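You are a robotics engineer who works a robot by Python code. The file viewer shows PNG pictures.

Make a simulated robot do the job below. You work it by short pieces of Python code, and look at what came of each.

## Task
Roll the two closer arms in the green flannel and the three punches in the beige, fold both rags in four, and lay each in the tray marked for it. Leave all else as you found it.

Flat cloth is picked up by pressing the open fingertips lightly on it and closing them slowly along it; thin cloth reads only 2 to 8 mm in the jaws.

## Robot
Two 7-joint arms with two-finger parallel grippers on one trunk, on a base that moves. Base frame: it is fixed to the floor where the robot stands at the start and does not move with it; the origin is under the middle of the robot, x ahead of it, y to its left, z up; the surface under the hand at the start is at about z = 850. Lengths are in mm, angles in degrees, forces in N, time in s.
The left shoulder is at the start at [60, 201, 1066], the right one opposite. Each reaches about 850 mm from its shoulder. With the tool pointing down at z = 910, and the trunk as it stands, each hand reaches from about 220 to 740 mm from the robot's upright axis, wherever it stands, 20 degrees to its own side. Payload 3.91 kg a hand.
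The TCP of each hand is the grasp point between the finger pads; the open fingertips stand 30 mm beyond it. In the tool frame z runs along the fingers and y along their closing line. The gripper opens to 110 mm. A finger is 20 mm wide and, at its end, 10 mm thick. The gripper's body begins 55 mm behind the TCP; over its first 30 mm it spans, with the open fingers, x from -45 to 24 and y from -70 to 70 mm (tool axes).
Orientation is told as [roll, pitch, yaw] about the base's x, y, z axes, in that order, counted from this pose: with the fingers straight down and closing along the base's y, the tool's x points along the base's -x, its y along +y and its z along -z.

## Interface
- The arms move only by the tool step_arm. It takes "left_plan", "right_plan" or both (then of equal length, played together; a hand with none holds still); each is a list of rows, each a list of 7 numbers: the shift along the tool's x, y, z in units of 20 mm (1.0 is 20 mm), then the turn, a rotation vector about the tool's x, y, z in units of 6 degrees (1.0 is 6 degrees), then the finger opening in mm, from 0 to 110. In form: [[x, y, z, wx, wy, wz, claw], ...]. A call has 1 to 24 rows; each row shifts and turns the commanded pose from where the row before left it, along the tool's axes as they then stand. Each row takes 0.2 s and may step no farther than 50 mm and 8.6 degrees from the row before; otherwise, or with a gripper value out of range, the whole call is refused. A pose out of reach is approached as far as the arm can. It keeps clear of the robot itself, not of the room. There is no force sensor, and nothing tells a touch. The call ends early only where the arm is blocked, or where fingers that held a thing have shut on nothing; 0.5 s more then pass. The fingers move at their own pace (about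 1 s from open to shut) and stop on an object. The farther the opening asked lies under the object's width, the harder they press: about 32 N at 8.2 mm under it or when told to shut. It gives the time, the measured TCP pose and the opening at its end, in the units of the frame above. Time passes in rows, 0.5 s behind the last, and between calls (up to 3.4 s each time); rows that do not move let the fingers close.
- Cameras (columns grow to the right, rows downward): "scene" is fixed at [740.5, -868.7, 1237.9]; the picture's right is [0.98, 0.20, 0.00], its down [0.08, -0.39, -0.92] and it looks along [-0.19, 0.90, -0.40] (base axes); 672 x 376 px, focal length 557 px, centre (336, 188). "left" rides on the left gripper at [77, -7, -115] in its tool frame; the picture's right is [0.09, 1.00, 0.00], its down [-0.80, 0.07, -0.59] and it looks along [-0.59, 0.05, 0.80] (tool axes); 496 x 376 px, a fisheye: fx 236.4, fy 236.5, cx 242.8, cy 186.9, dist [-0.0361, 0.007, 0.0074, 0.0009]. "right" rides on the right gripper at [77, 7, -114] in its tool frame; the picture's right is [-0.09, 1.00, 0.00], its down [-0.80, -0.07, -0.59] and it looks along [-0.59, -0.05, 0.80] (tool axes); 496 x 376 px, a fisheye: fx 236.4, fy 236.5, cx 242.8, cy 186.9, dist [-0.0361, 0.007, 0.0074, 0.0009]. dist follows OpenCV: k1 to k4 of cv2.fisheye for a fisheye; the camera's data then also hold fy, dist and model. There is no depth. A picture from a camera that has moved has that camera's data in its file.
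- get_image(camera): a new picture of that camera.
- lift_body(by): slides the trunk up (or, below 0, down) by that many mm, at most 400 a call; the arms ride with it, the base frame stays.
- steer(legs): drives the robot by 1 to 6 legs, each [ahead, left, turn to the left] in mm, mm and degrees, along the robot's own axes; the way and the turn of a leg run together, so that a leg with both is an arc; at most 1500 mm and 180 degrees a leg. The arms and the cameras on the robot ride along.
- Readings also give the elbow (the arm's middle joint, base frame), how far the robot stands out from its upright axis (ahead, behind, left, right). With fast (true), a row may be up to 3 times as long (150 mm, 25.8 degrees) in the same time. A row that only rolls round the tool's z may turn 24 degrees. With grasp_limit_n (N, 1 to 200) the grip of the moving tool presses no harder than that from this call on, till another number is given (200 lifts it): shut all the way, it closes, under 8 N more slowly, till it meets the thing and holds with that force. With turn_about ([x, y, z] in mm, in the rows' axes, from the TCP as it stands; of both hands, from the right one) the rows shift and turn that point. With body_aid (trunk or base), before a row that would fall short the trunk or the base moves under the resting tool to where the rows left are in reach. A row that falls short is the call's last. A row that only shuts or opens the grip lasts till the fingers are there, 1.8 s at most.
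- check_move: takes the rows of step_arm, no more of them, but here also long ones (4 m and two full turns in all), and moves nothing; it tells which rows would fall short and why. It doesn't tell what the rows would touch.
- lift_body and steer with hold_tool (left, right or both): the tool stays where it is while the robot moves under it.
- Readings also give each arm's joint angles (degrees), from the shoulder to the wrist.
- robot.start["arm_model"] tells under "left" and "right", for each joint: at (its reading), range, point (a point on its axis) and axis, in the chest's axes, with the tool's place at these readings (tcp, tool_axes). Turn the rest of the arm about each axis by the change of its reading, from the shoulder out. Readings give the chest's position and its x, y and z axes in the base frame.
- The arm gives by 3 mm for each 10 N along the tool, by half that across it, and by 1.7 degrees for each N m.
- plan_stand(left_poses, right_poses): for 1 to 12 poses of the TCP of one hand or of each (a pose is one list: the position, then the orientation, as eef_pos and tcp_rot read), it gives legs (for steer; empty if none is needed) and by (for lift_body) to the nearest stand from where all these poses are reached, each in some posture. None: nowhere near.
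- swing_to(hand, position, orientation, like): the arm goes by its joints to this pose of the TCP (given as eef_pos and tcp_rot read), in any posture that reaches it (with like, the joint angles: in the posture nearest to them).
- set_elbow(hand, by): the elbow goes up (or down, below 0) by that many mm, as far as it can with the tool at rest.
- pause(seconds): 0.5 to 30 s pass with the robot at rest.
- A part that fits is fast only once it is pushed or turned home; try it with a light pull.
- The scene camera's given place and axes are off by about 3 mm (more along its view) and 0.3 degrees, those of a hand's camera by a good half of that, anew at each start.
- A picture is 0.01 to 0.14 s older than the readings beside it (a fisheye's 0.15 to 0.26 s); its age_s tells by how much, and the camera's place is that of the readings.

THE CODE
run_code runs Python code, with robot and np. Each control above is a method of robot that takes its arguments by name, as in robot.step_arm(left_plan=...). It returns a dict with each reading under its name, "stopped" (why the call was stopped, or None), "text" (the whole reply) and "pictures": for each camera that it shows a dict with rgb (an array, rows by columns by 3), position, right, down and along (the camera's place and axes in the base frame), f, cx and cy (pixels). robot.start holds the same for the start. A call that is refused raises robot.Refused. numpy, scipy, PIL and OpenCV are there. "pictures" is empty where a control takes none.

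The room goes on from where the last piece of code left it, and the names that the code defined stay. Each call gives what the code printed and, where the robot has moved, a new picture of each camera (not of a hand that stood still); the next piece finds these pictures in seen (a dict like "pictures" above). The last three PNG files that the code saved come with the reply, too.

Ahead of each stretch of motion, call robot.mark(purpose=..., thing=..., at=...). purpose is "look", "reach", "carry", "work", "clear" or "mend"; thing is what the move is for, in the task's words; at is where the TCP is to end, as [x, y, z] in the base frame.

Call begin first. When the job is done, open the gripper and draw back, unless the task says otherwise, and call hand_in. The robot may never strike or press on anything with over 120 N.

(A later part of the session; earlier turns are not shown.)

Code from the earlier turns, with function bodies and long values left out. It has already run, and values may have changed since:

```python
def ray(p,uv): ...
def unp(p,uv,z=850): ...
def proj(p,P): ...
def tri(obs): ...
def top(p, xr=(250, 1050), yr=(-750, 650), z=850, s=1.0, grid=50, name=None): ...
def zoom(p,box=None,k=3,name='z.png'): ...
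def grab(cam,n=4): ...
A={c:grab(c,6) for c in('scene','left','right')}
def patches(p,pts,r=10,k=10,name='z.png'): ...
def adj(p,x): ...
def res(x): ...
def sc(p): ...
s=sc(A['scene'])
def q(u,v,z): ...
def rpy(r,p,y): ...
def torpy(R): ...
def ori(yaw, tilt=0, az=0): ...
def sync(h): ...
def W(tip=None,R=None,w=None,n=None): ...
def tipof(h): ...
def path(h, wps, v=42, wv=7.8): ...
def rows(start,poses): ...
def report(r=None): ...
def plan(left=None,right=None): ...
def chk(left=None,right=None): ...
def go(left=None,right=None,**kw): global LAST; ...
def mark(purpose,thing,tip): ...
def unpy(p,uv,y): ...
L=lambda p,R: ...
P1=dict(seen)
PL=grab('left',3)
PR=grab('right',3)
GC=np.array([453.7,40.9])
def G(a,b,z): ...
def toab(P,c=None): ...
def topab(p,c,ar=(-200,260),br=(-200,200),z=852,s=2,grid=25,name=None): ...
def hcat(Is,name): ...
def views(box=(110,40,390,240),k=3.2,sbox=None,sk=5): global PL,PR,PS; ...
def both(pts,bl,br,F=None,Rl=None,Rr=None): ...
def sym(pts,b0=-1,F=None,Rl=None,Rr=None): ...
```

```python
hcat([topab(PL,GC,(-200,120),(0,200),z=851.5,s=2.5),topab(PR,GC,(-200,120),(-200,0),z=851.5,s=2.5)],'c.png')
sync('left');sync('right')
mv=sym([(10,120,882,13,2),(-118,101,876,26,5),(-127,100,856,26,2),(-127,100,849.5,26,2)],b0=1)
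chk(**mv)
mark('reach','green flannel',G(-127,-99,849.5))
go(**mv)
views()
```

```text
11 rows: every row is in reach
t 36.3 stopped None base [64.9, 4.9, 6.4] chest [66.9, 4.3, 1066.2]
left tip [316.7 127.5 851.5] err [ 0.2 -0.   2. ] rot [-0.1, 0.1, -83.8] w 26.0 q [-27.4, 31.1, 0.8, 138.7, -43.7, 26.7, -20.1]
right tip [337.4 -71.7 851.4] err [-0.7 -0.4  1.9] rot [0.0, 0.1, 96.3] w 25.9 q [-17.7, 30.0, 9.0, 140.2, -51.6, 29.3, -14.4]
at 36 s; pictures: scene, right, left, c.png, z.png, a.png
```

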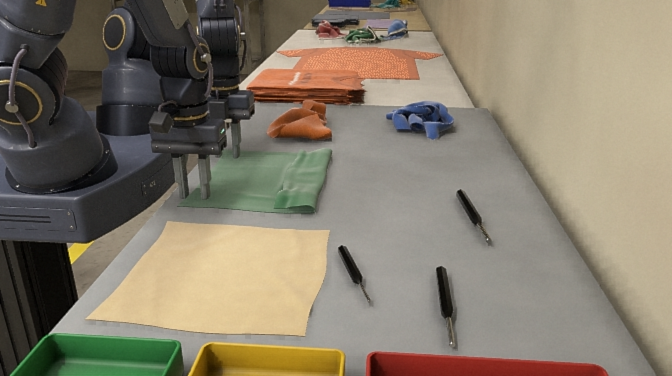

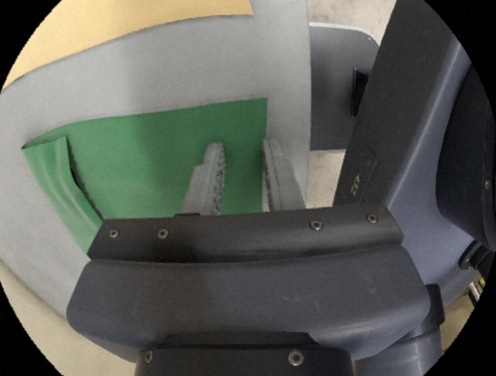

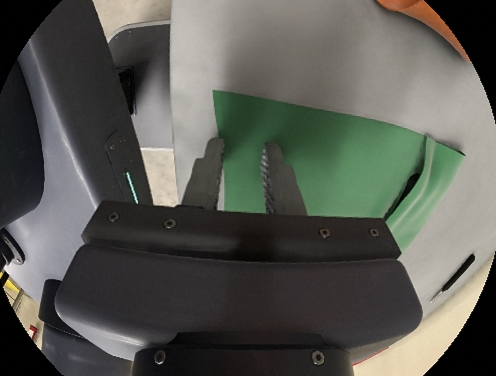

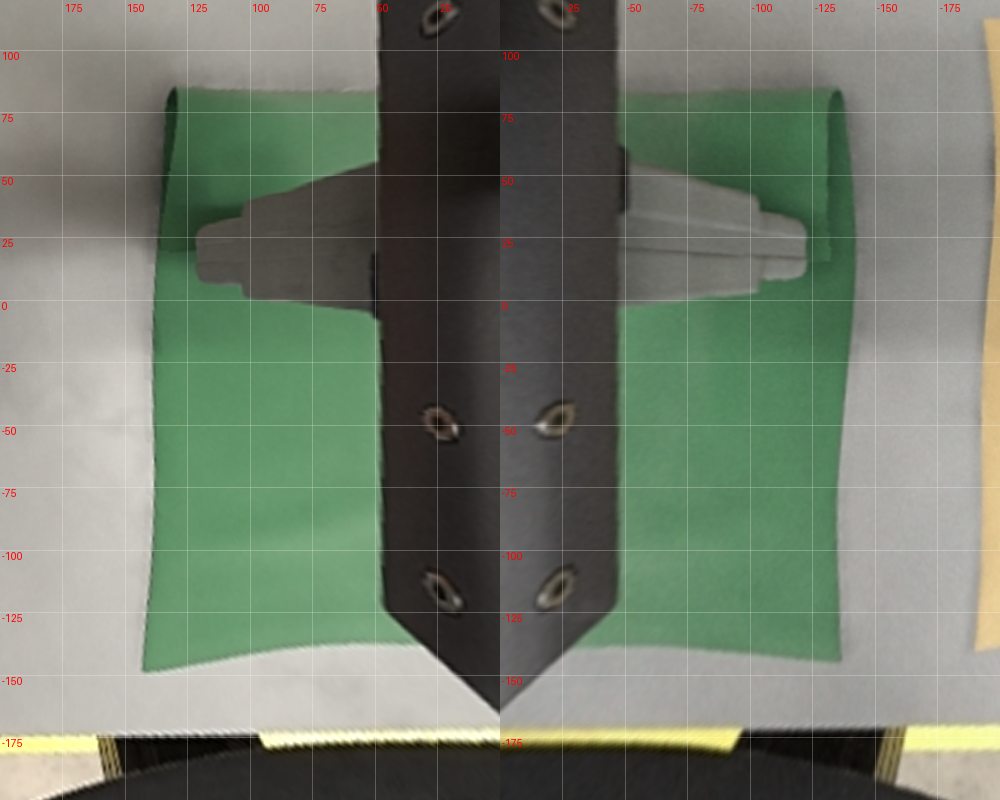

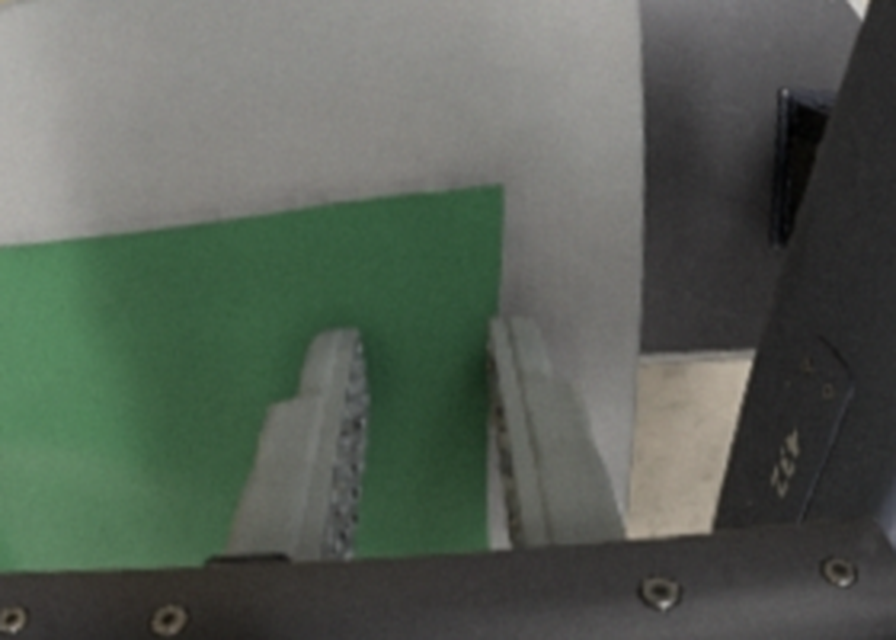

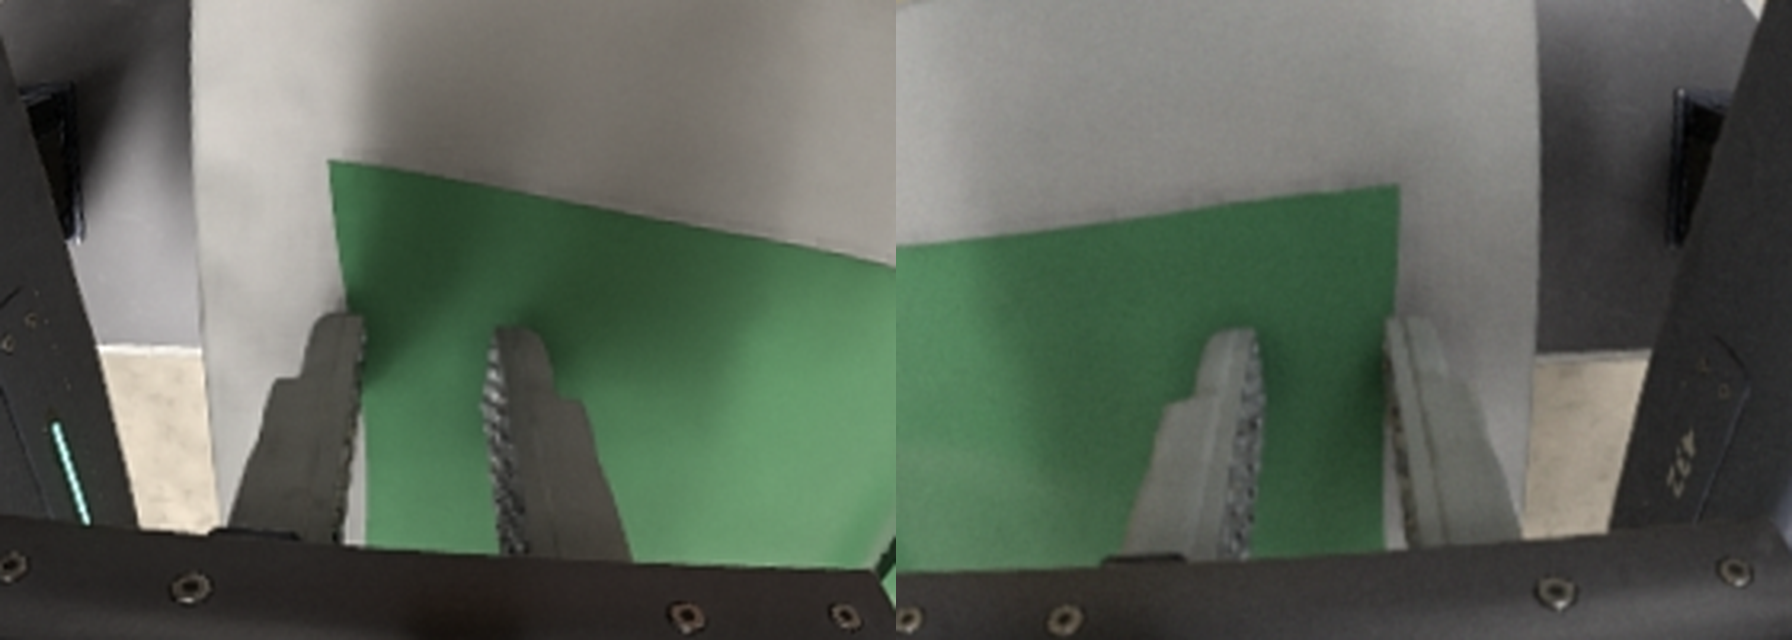

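```python
mark('work','green flannel',G(-120,-99,849.5))
go(**sym([(-127,100,849.5,21,1),(-121,100,849.5,0,4),(-119,100,849.5,0,1)],b0=1))
views()
```

```text
t 39.4 stopped None base [64.9, 4.8, 6.4] chest [66.5, 4.2, 1066.0]
left tip [323.7 128.  851.6] err [-0.7 -0.4  2.1] rot [-0.3, -0.1, -83.8] w 6.0 q [-25.7, 31.4, 1.6, 137.3, -42.8, 27.6, -22.3]
right tip [344.4 -70.2 851.6] err [-1.7  0.2  2.1] rot [0.2, -0.1, 96.4] w 1.9 q [-16.3, 30.3, 9.6, 138.8, -50.4, 30.1, -16.7]
at 39 s; pictures: scene, right, left, z.png, a.png
```

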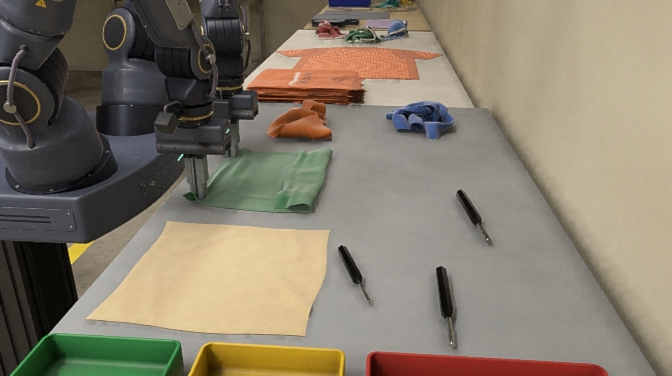

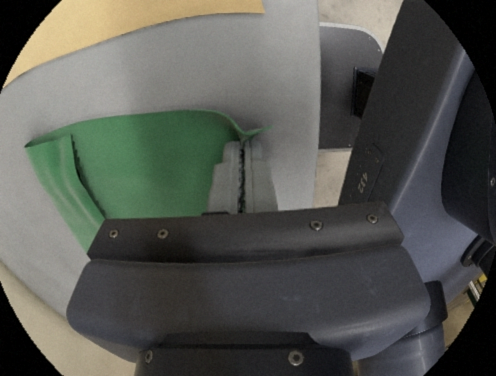

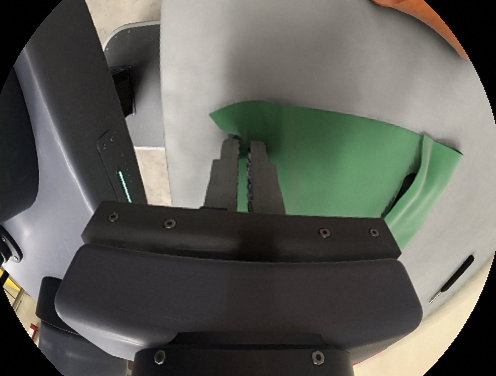

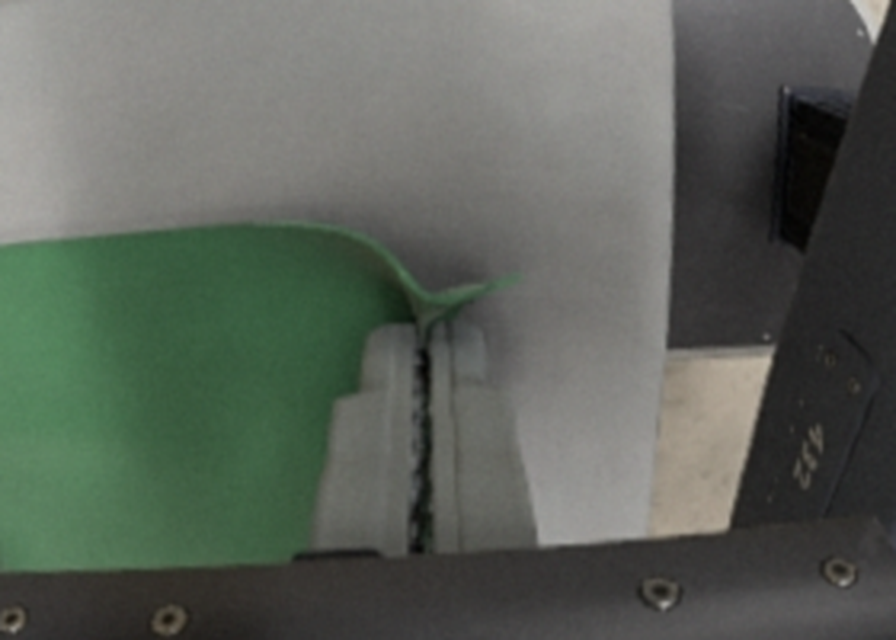

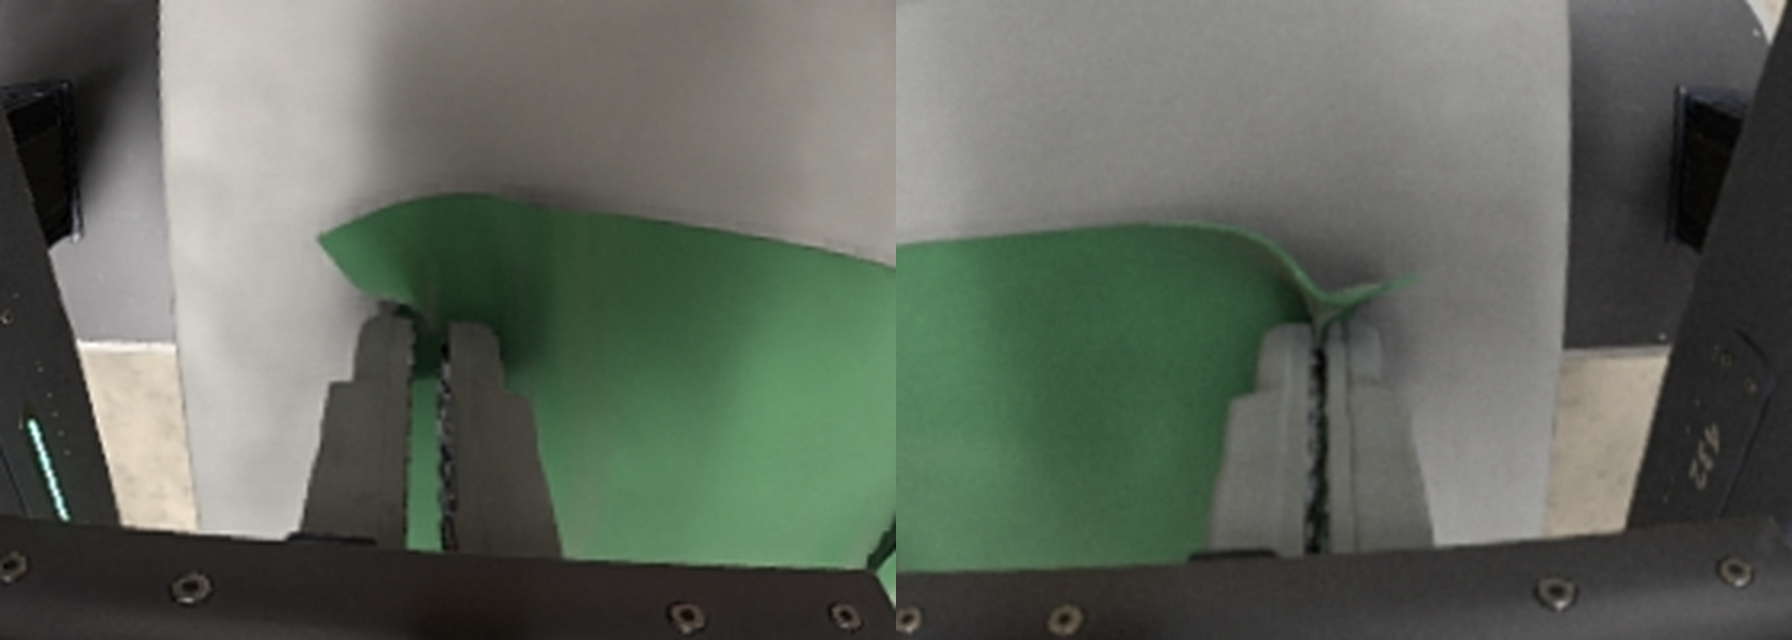

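```python
mark('work','green flannel',G(140,-99,872))
go(**sym([(-104,100,885,0,3),(-58,100,945,0,3),(10,100,972,0,3),(78,100,950,0,3),(124,100,902,0,3),(139,100,872,0,3)],b0=1))
views(box=(60,20,430,240),k=2.4,sbox=(220,110,420,240),sk=6)
```

```text
STOPPED time: 40.4
left_eef_pos: [341.4, 130.7, 918.4]
left_tcp_rot: [0.1, -0.1, -83.8]
left_width: 0.0
left_joint angles: [-22.1, 24.7, 6.7, 133.6, -35.4, 37.0, -30.6]
left_elbow: [226.0, 281.0, 1373.0]
right_eef_pos: [362.2, -68.3, 918.3]
right_tcp_rot: [0.2, -0.1, 96.3]
right_width: 1.8
right_joint angles: [-12.1, 23.9, 15.6, 134.7, -40.2, 39.0, -27.5]
right_elbow: [291.0, -252.0, 1366.0]
left joints allow a turn about the tool's z of: [170.0, -300.0]
right joints allow a turn about the tool's z of: [300.0, -170.0]
trunk travel left (down, up): [-510.0, 80.0]
robot x, y, heading: [64.9, 4.9, 6.4]
stands out: [340.0, 290.0, 330.0, 350.0]
chest position: [67.2, 4.3, 1065.8]
chest axes: [[0.9934, 0.1146, -0.0011], [-0.1146, 0.9934, 0.0], [0.0011, 0.0001, 1.0]]
stopped in row 4 (left hand): the held thing left the tool; the commanded pose is now the measured one
t 40.4 stopped stopped in row 4 (left hand): the held thing left the tool; the commanded pose is now the measured one base [64.9, 4.9, 6.4] chest [67.2, 4.3, 1065.8]
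left tip [341.5 130.7 888.4] err [-239.5  -25.7   16.4] rot [0.1, -0.1, -83.8] w 0.0 q [-22.1, 24.7, 6.7, 133.6, -35.4, 37.0, -30.6]
right tip [362.1 -68.3 888.3] err [-240.5  -25.8   16.3] rot [0.2, -0.1, 96.3] w 1.8 q [-12.1, 23.9, 15.6, 134.7, -40.2, 39.0, -27.5]
at 40 s; pictures: scene, right, left, z.png, a.png, b.png
```

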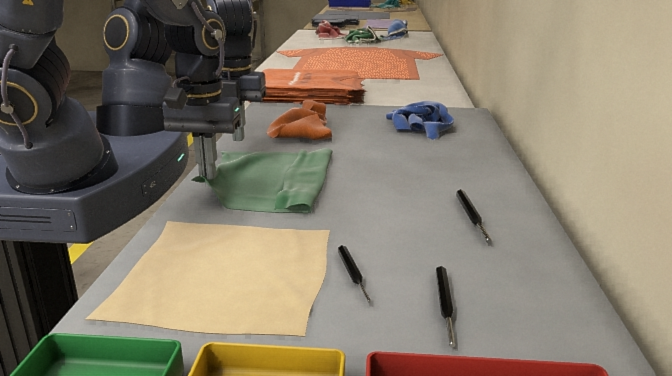

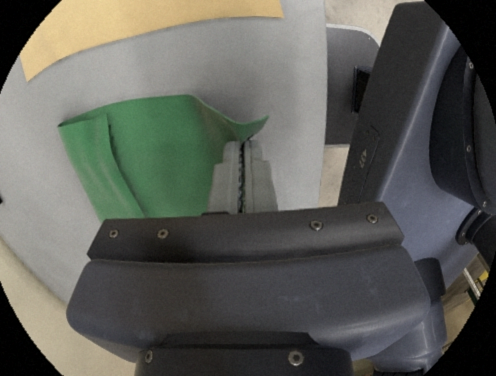

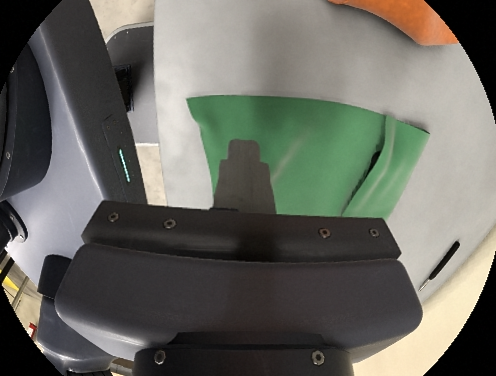

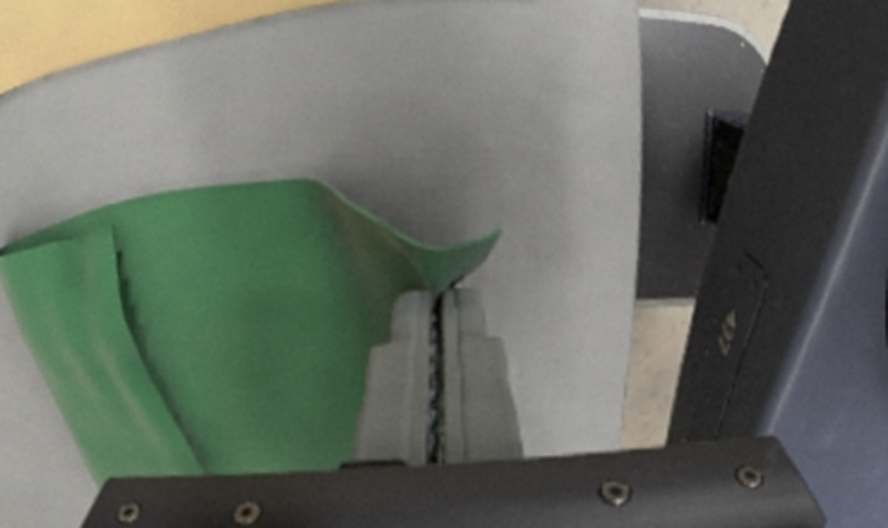

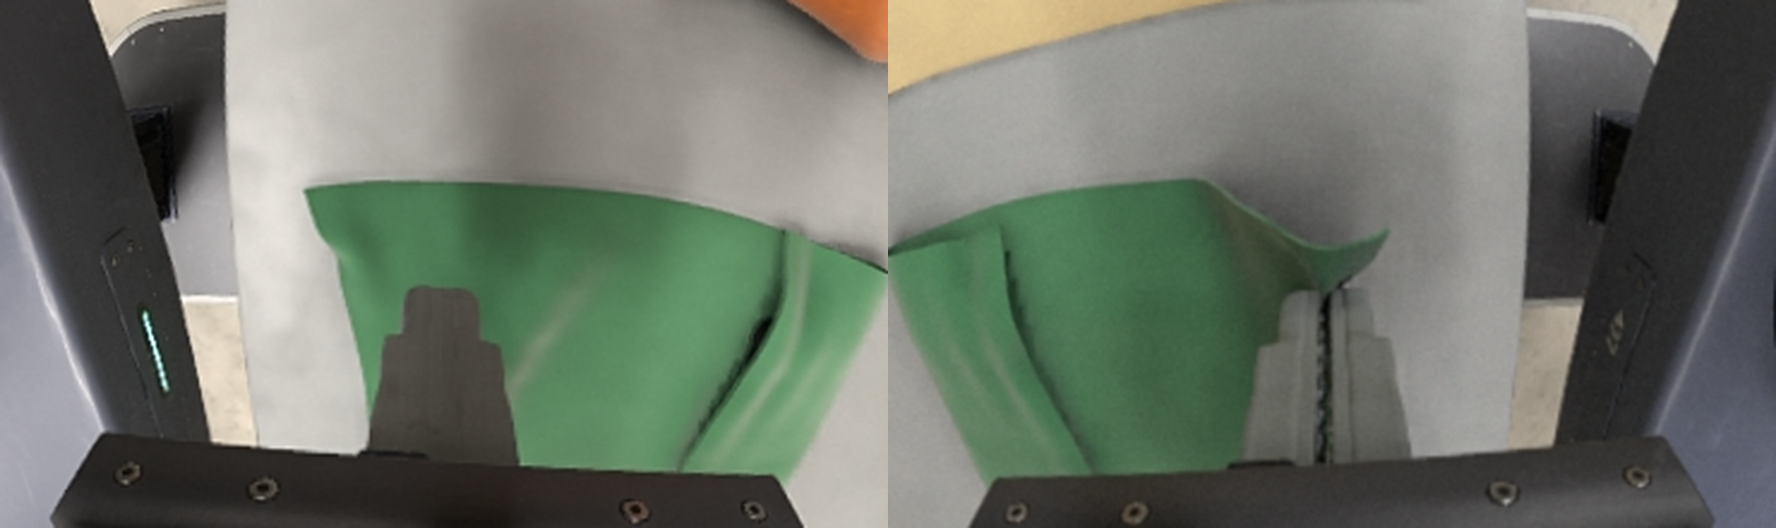

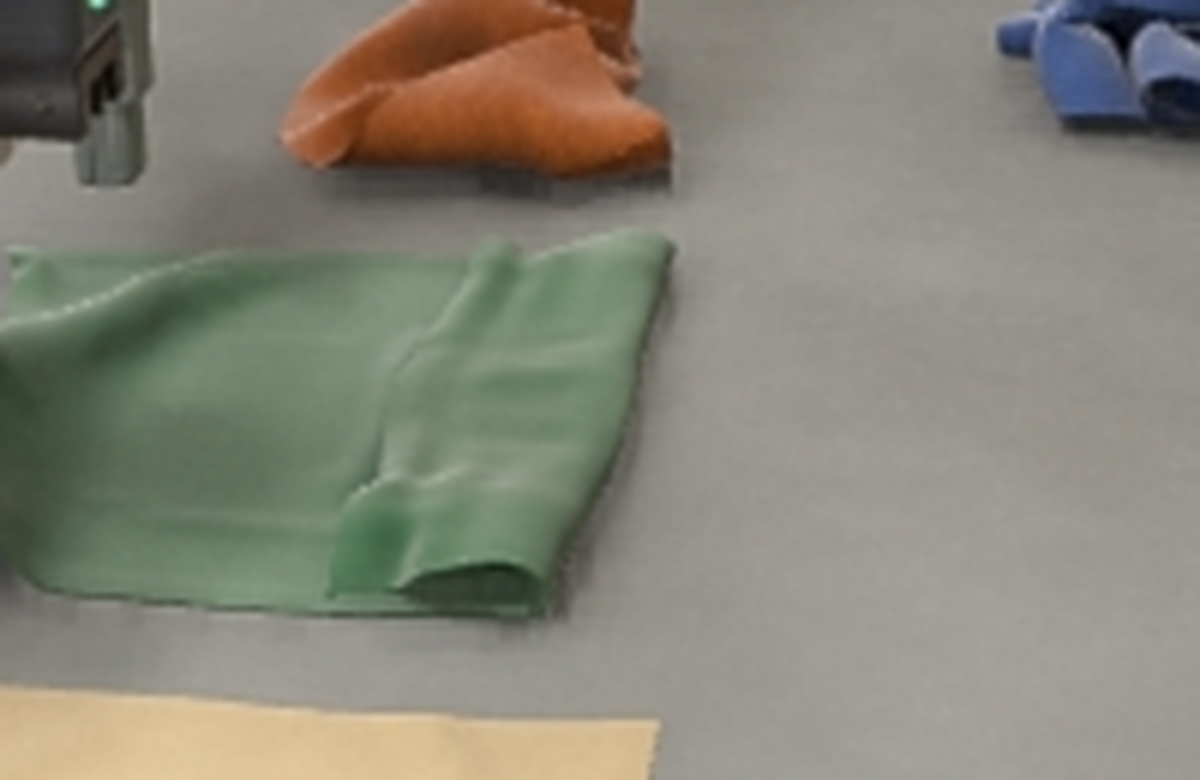

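```python
sync('left');sync('right')
topab(PL,GC,(-190,0),(0,190),z=851.5,s=4,grid=10,name='c.png')
```

```text
at 40 s; pictures: c.png
```

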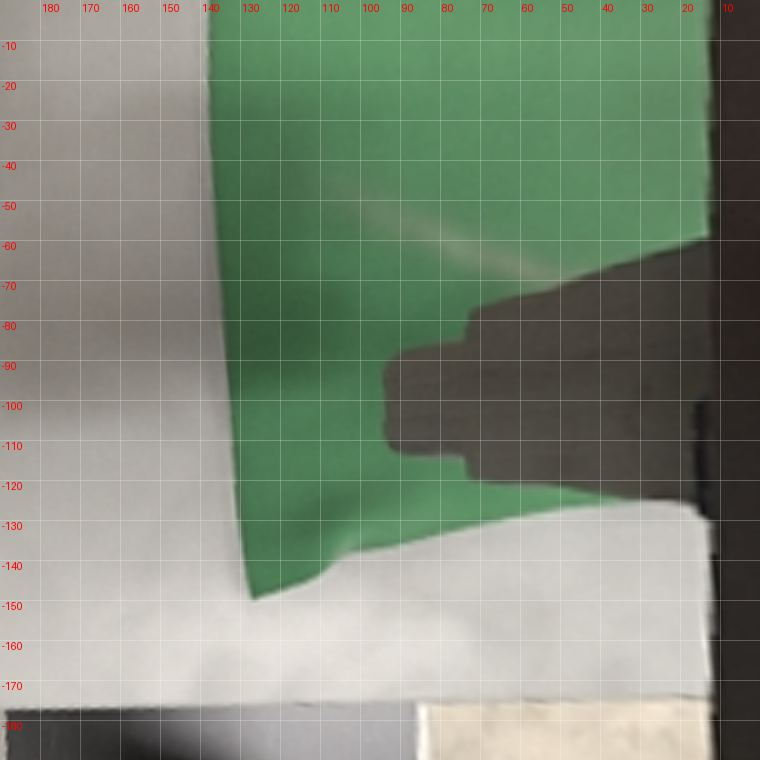

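```python
mark('mend','green flannel',G(-110,96,849.5))
go(left=[W(G(-115,96,868),None,26,2),W(G(-116,96,855),None,26,2),W(G(-116,96,849.5),None,26,2),W(w=21,n=1),W(G(-111,96,849.5),None,0,4),W(G(-109,96,849.5),None,0,1)])
views()
```

```text
t 43.7 stopped None base [64.9, 4.8, 6.4] chest [67.1, 4.0, 1065.9]
left tip [334.4 124.  851.7] err [-0.6 -0.6  2.2] rot [0.2, 0.1, -83.9] w 1.6 q [-25.8, 32.3, 1.9, 135.5, -42.9, 28.4, -22.2]
right tip [362.2 -68.6 888.4] err [ 0.1 -0.3  0.1] rot [0.2, -0.1, 96.3] w 1.8 q [-12.1, 24.0, 15.6, 134.7, -40.1, 39.1, -27.6]
at 44 s; pictures: scene, left, z.png, a.png
```

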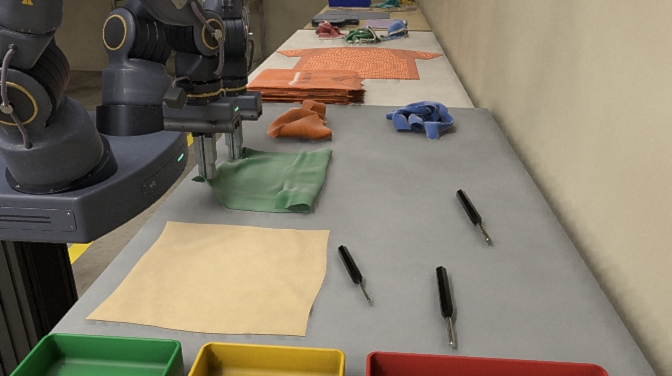

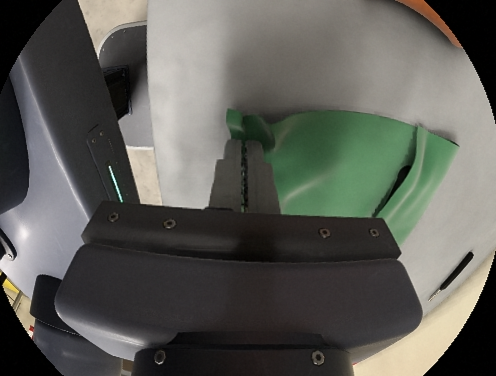

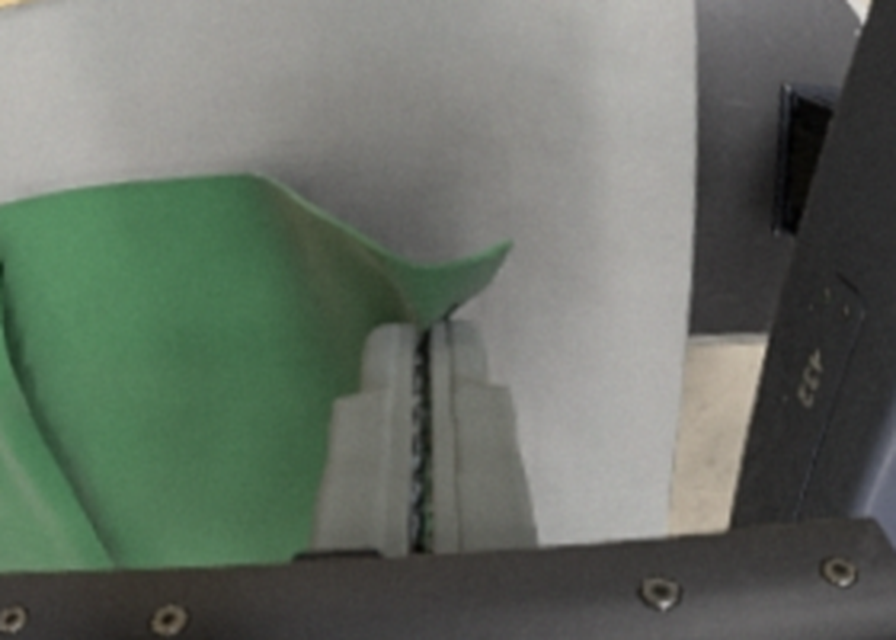

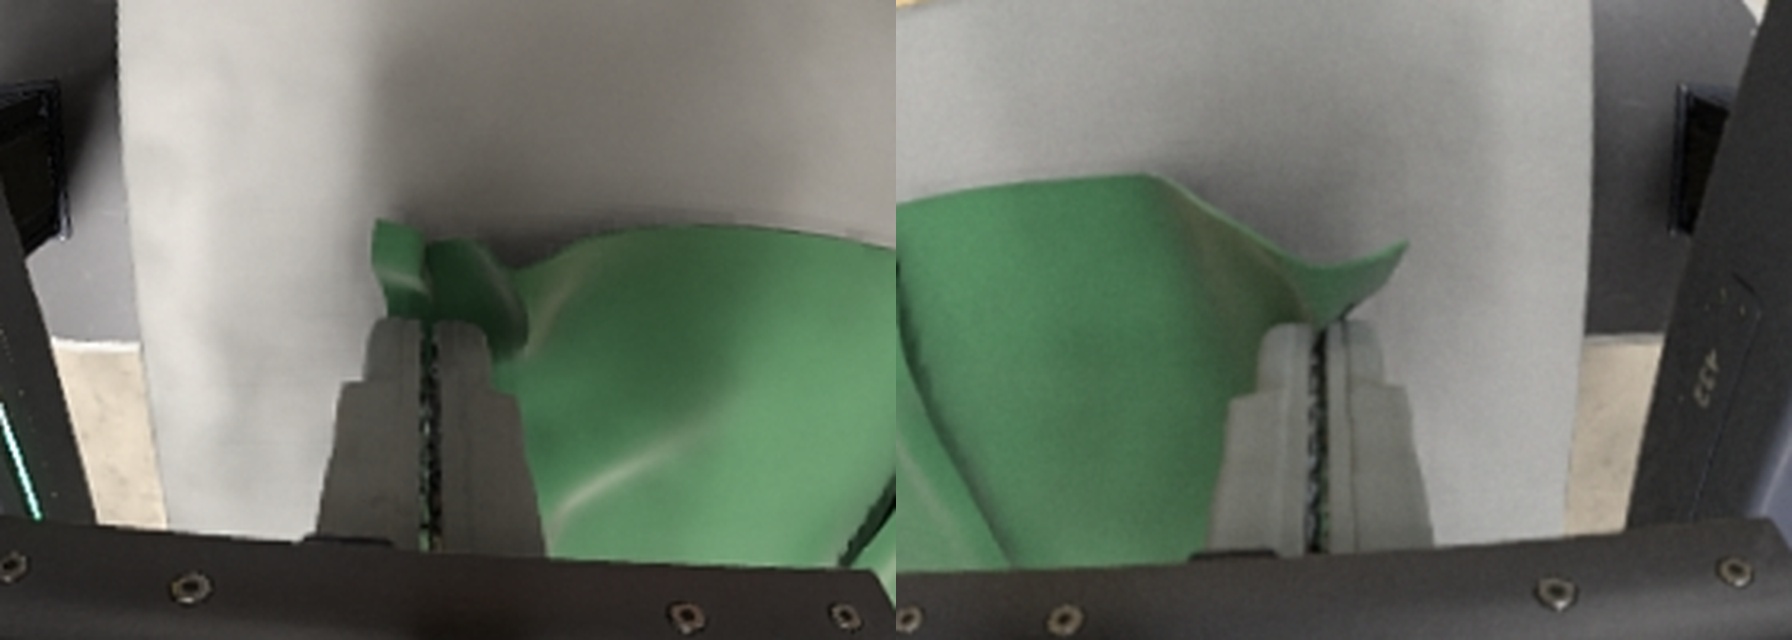

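```python
mark('work','green flannel',G(136,-99,872))
pts=[(-94,886,3),(-52,938,3),(10,962,3),(76,943,3),(118,900,3),(131,872,3)]
go(left=[W(G(a,99,z),None,0,n) for a,z,n in pts],right=[W(n=3)]+[W(G(23+(a-23)*1.05,-99,852+(z-852)*1.05),None,0,n) for a,z,n in pts[1:]])
views(box=(60,20,430,240),k=2.4,sbox=(220,110,420,240),sk=6)
```

```text
t 47.8 stopped None base [64.9, 4.9, 6.4] chest [68.7, 4.4, 1065.9]
left tip [573.2 153.7 871.8] err [ 0.   0.3 -0.2] rot [0.3, 0.2, -83.9] w 1.6 q [-10.3, 48.8, 6.5, 86.9, -30.9, 53.9, -55.2]
right tip [600.2 -43.1 873.2] err [ 0.2 -0.3  0.2] rot [0.2, 0.0, 96.3] w 1.8 q [-3.8, 48.6, 13.3, 86.3, -36.0, 56.6, -53.5]
at 48 s; pictures: scene, right, left, z.png, a.png, b.png
```

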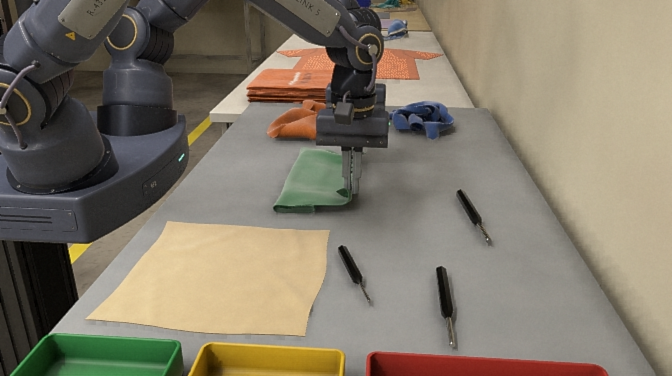

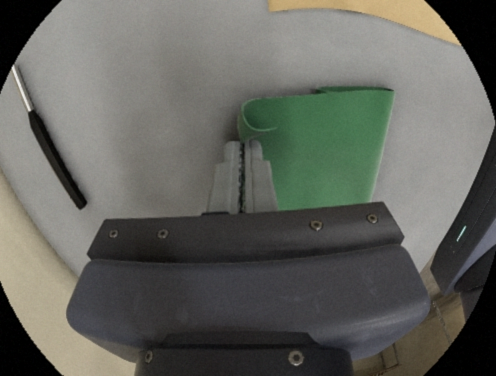

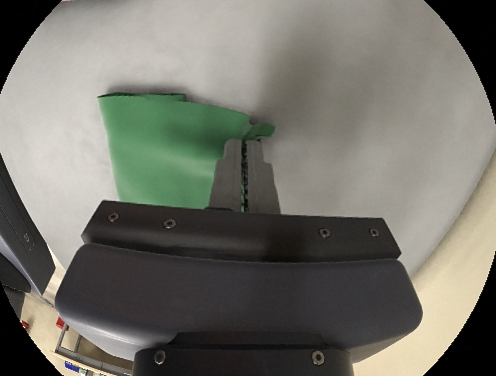

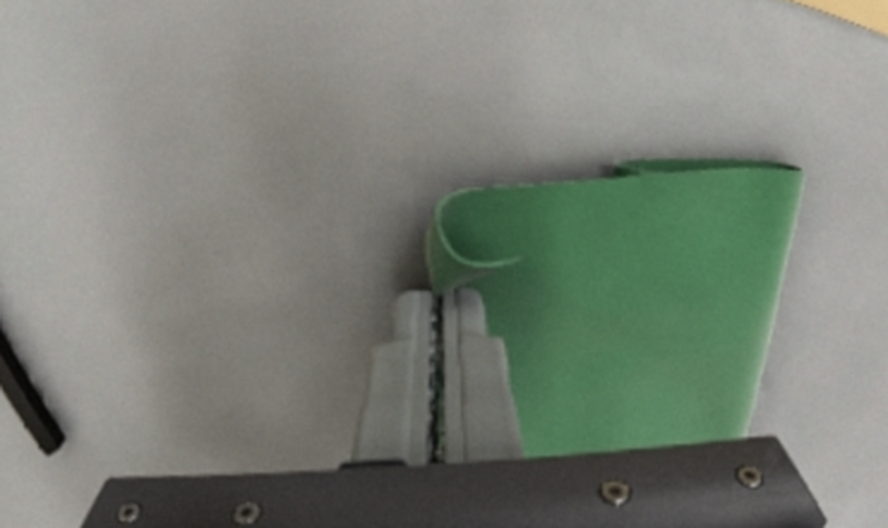

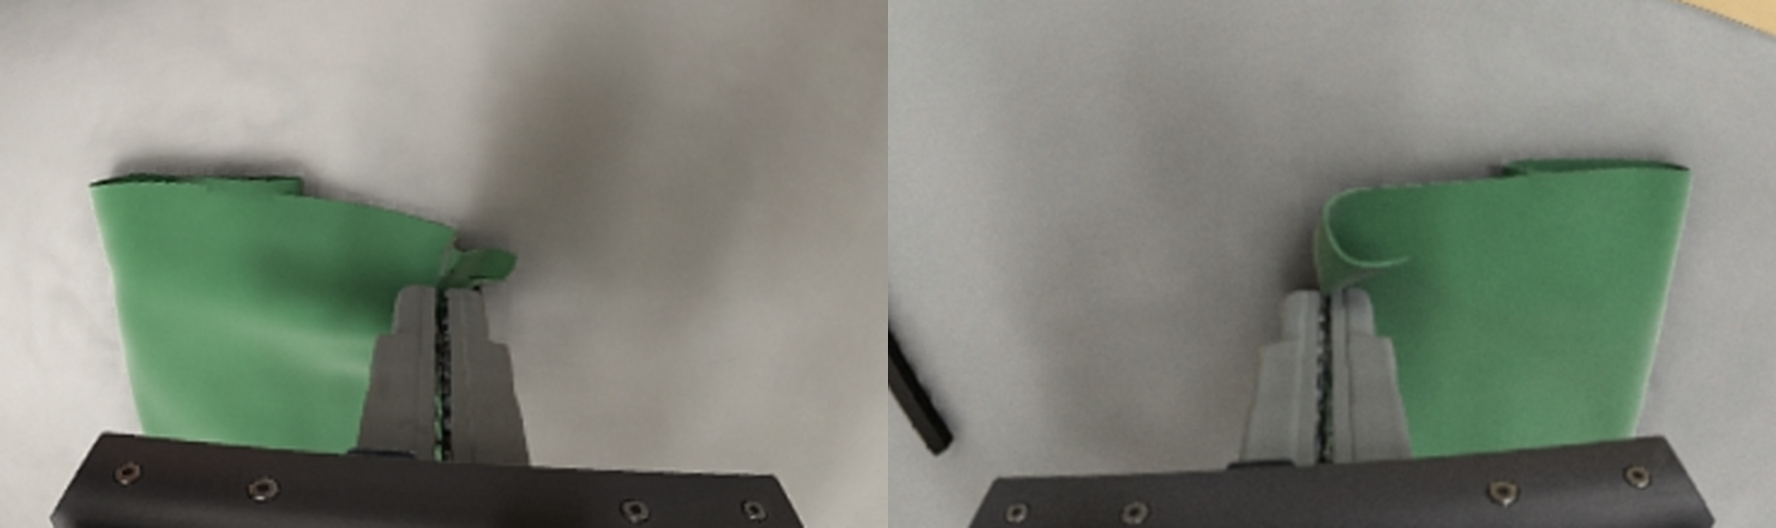

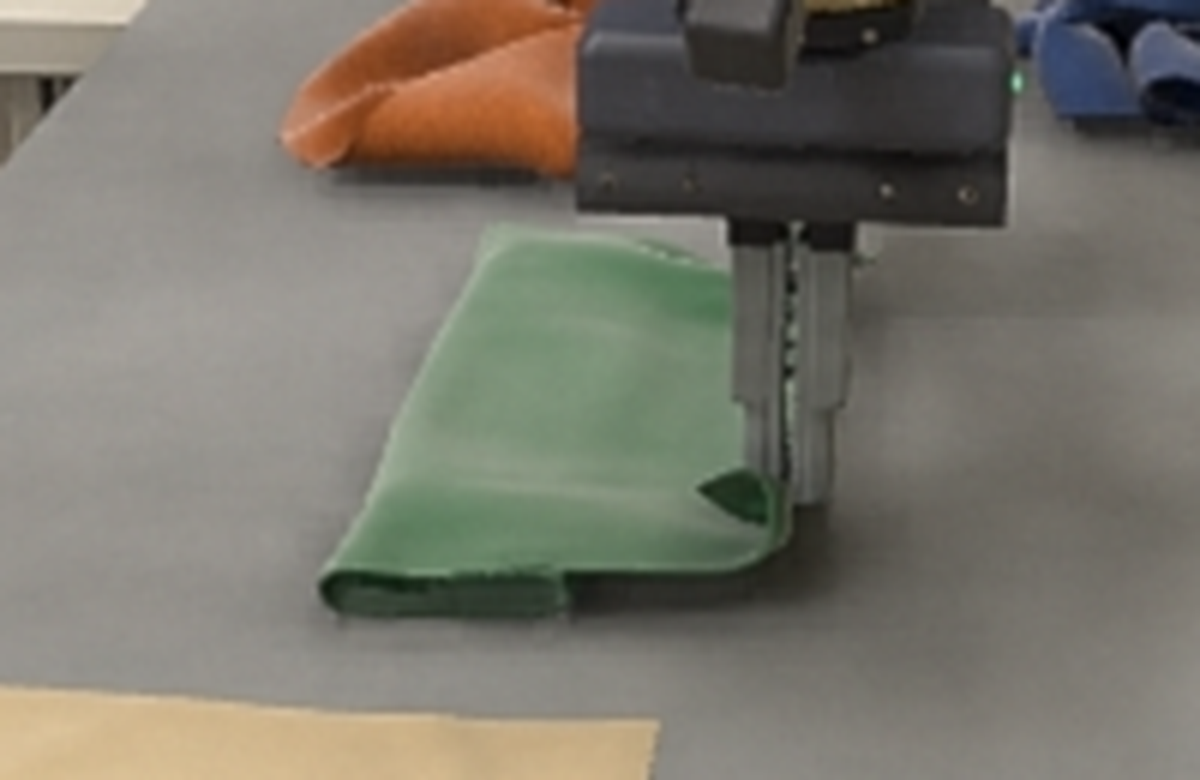

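```python
mark('work','green flannel',G(190,-105,855))
go(left=[W(G(135,100,861),None,0,2),W(G(135,100,861),None,52,3),W(G(150,101,856),None,52,2),W(G(186,104,855),None,52,3)],
   right=[W(G(142,-100,861),None,0,2),W(G(142,-100,861),None,52,3),W(G(156,-102,856),None,52,2),W(G(192,-108,855),None,52,3)])
views(box=(60,20,430,240),k=2.4,sbox=(240,110,440,240),sk=6)
```

```text
t 51.5 stopped None base [64.9, 4.9, 6.4] chest [69.0, 4.4, 1065.9]
left tip [627.2 164.2 855.1] err [-0.2 -0.1  0.1] rot [0.1, -0.3, -84.0] w 51.7 q [-7.8, 56.8, 7.1, 72.7, -30.1, 58.5, -60.8]
right tip [656.  -45.8 855. ] err [-0.2 -0.1  0. ] rot [0.4, 0.0, 96.3] w 51.8 q [-2.3, 56.9, 13.1, 72.0, -35.6, 61.1, -59.7]
at 52 s; pictures: scene, right, left, z.png, a.png, b.png
```

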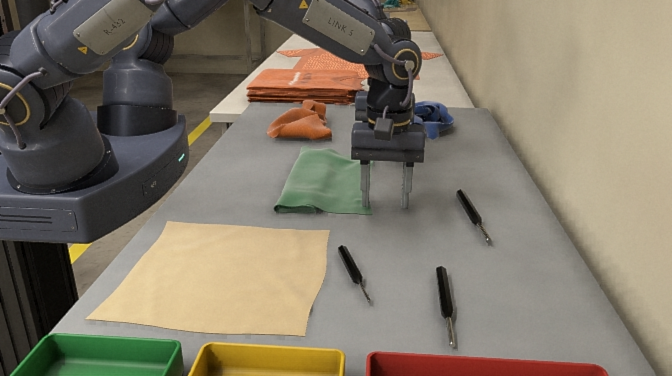

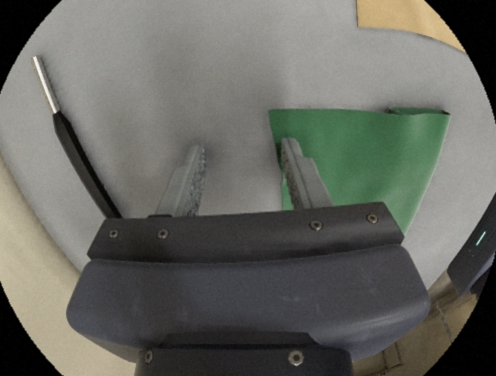

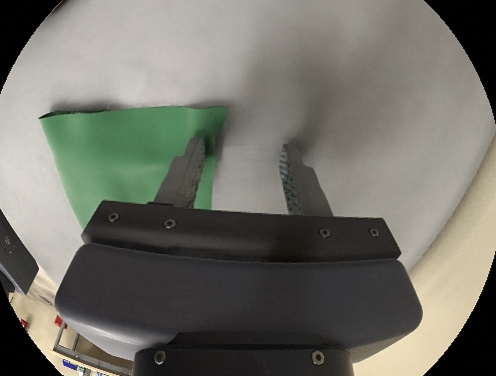

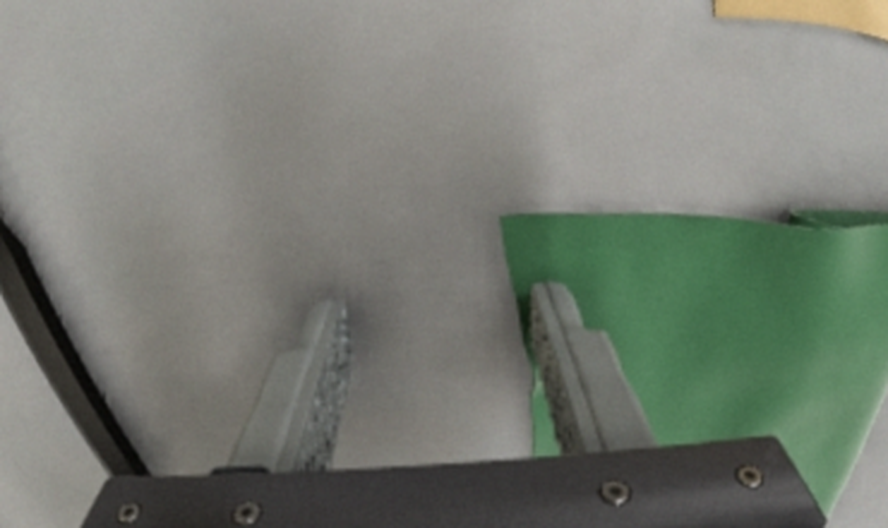

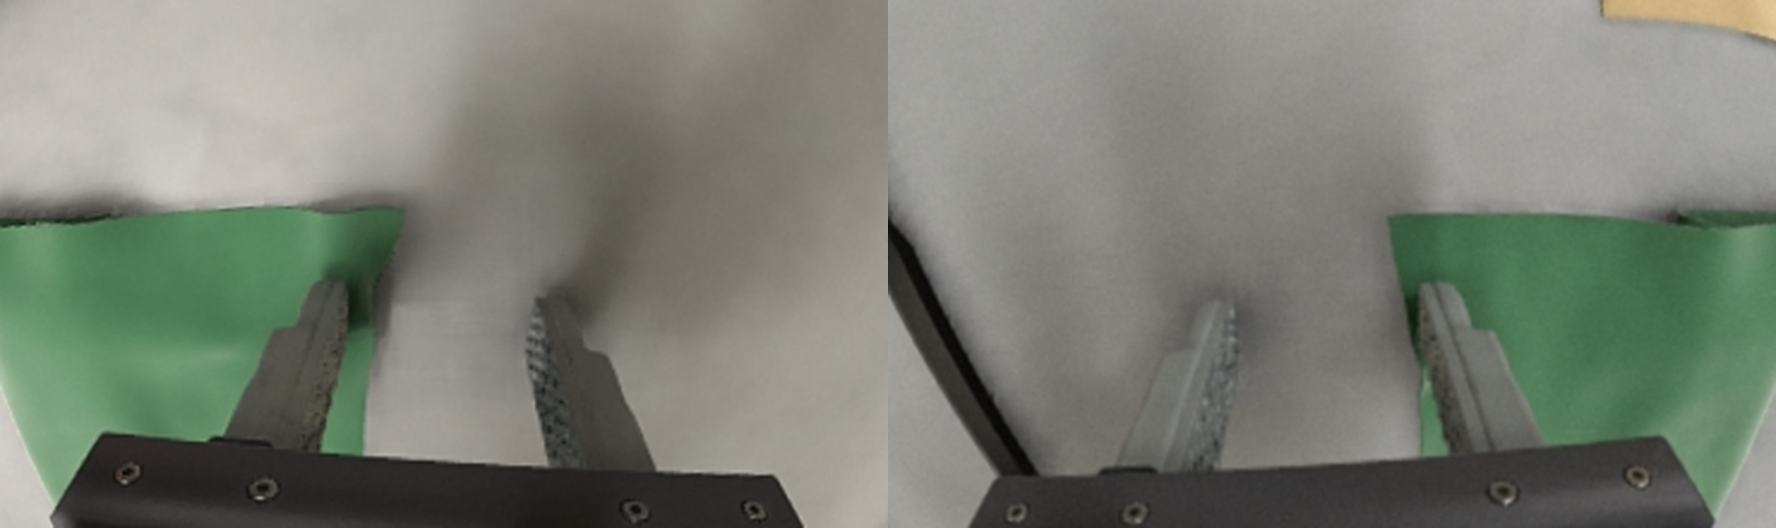

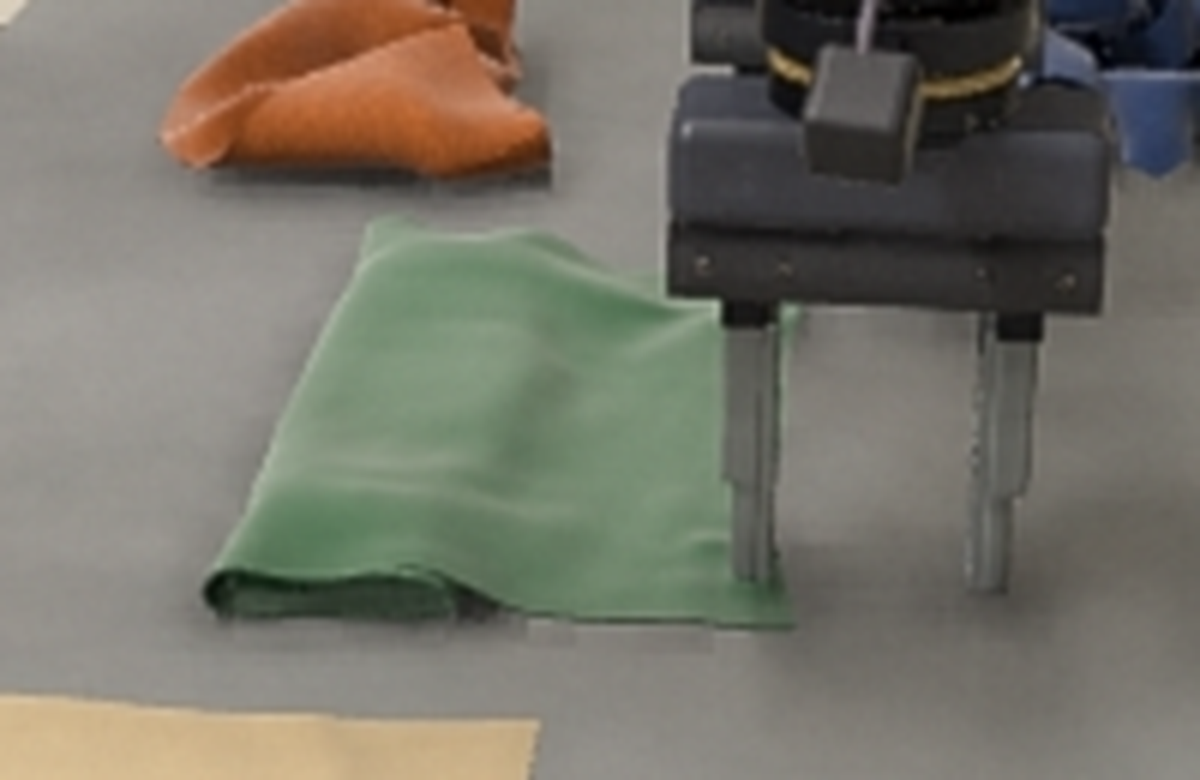

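```python
hcat([zoom(P1['right'],(0,30,130,300),4.5,'/tmp/z.png'),zoom(A['right'],(0,100,130,300),6,'/tmp/z.png')],'a.png')
hcat([topab(A['right'],GC,(-220,520),(-900,-400),z=895,s=1.2,grid=50),topab(P1['right'],GC,(-220,520),(-900,-400),z=895,s=1.2,grid=50),topab(s,GC,(-220,520),(-650,-400),z=895,s=1.2,grid=50)],'b.png')
hcat([topab(PL,GC,(-30,200),(0,170),z=858,s=3.5,grid=10),topab(PR,GC,(-30,200),(-170,0),z=858,s=3.5,grid=10)],'c.png')
```

```text
at 52 s; pictures: a.png, b.png, c.png
```

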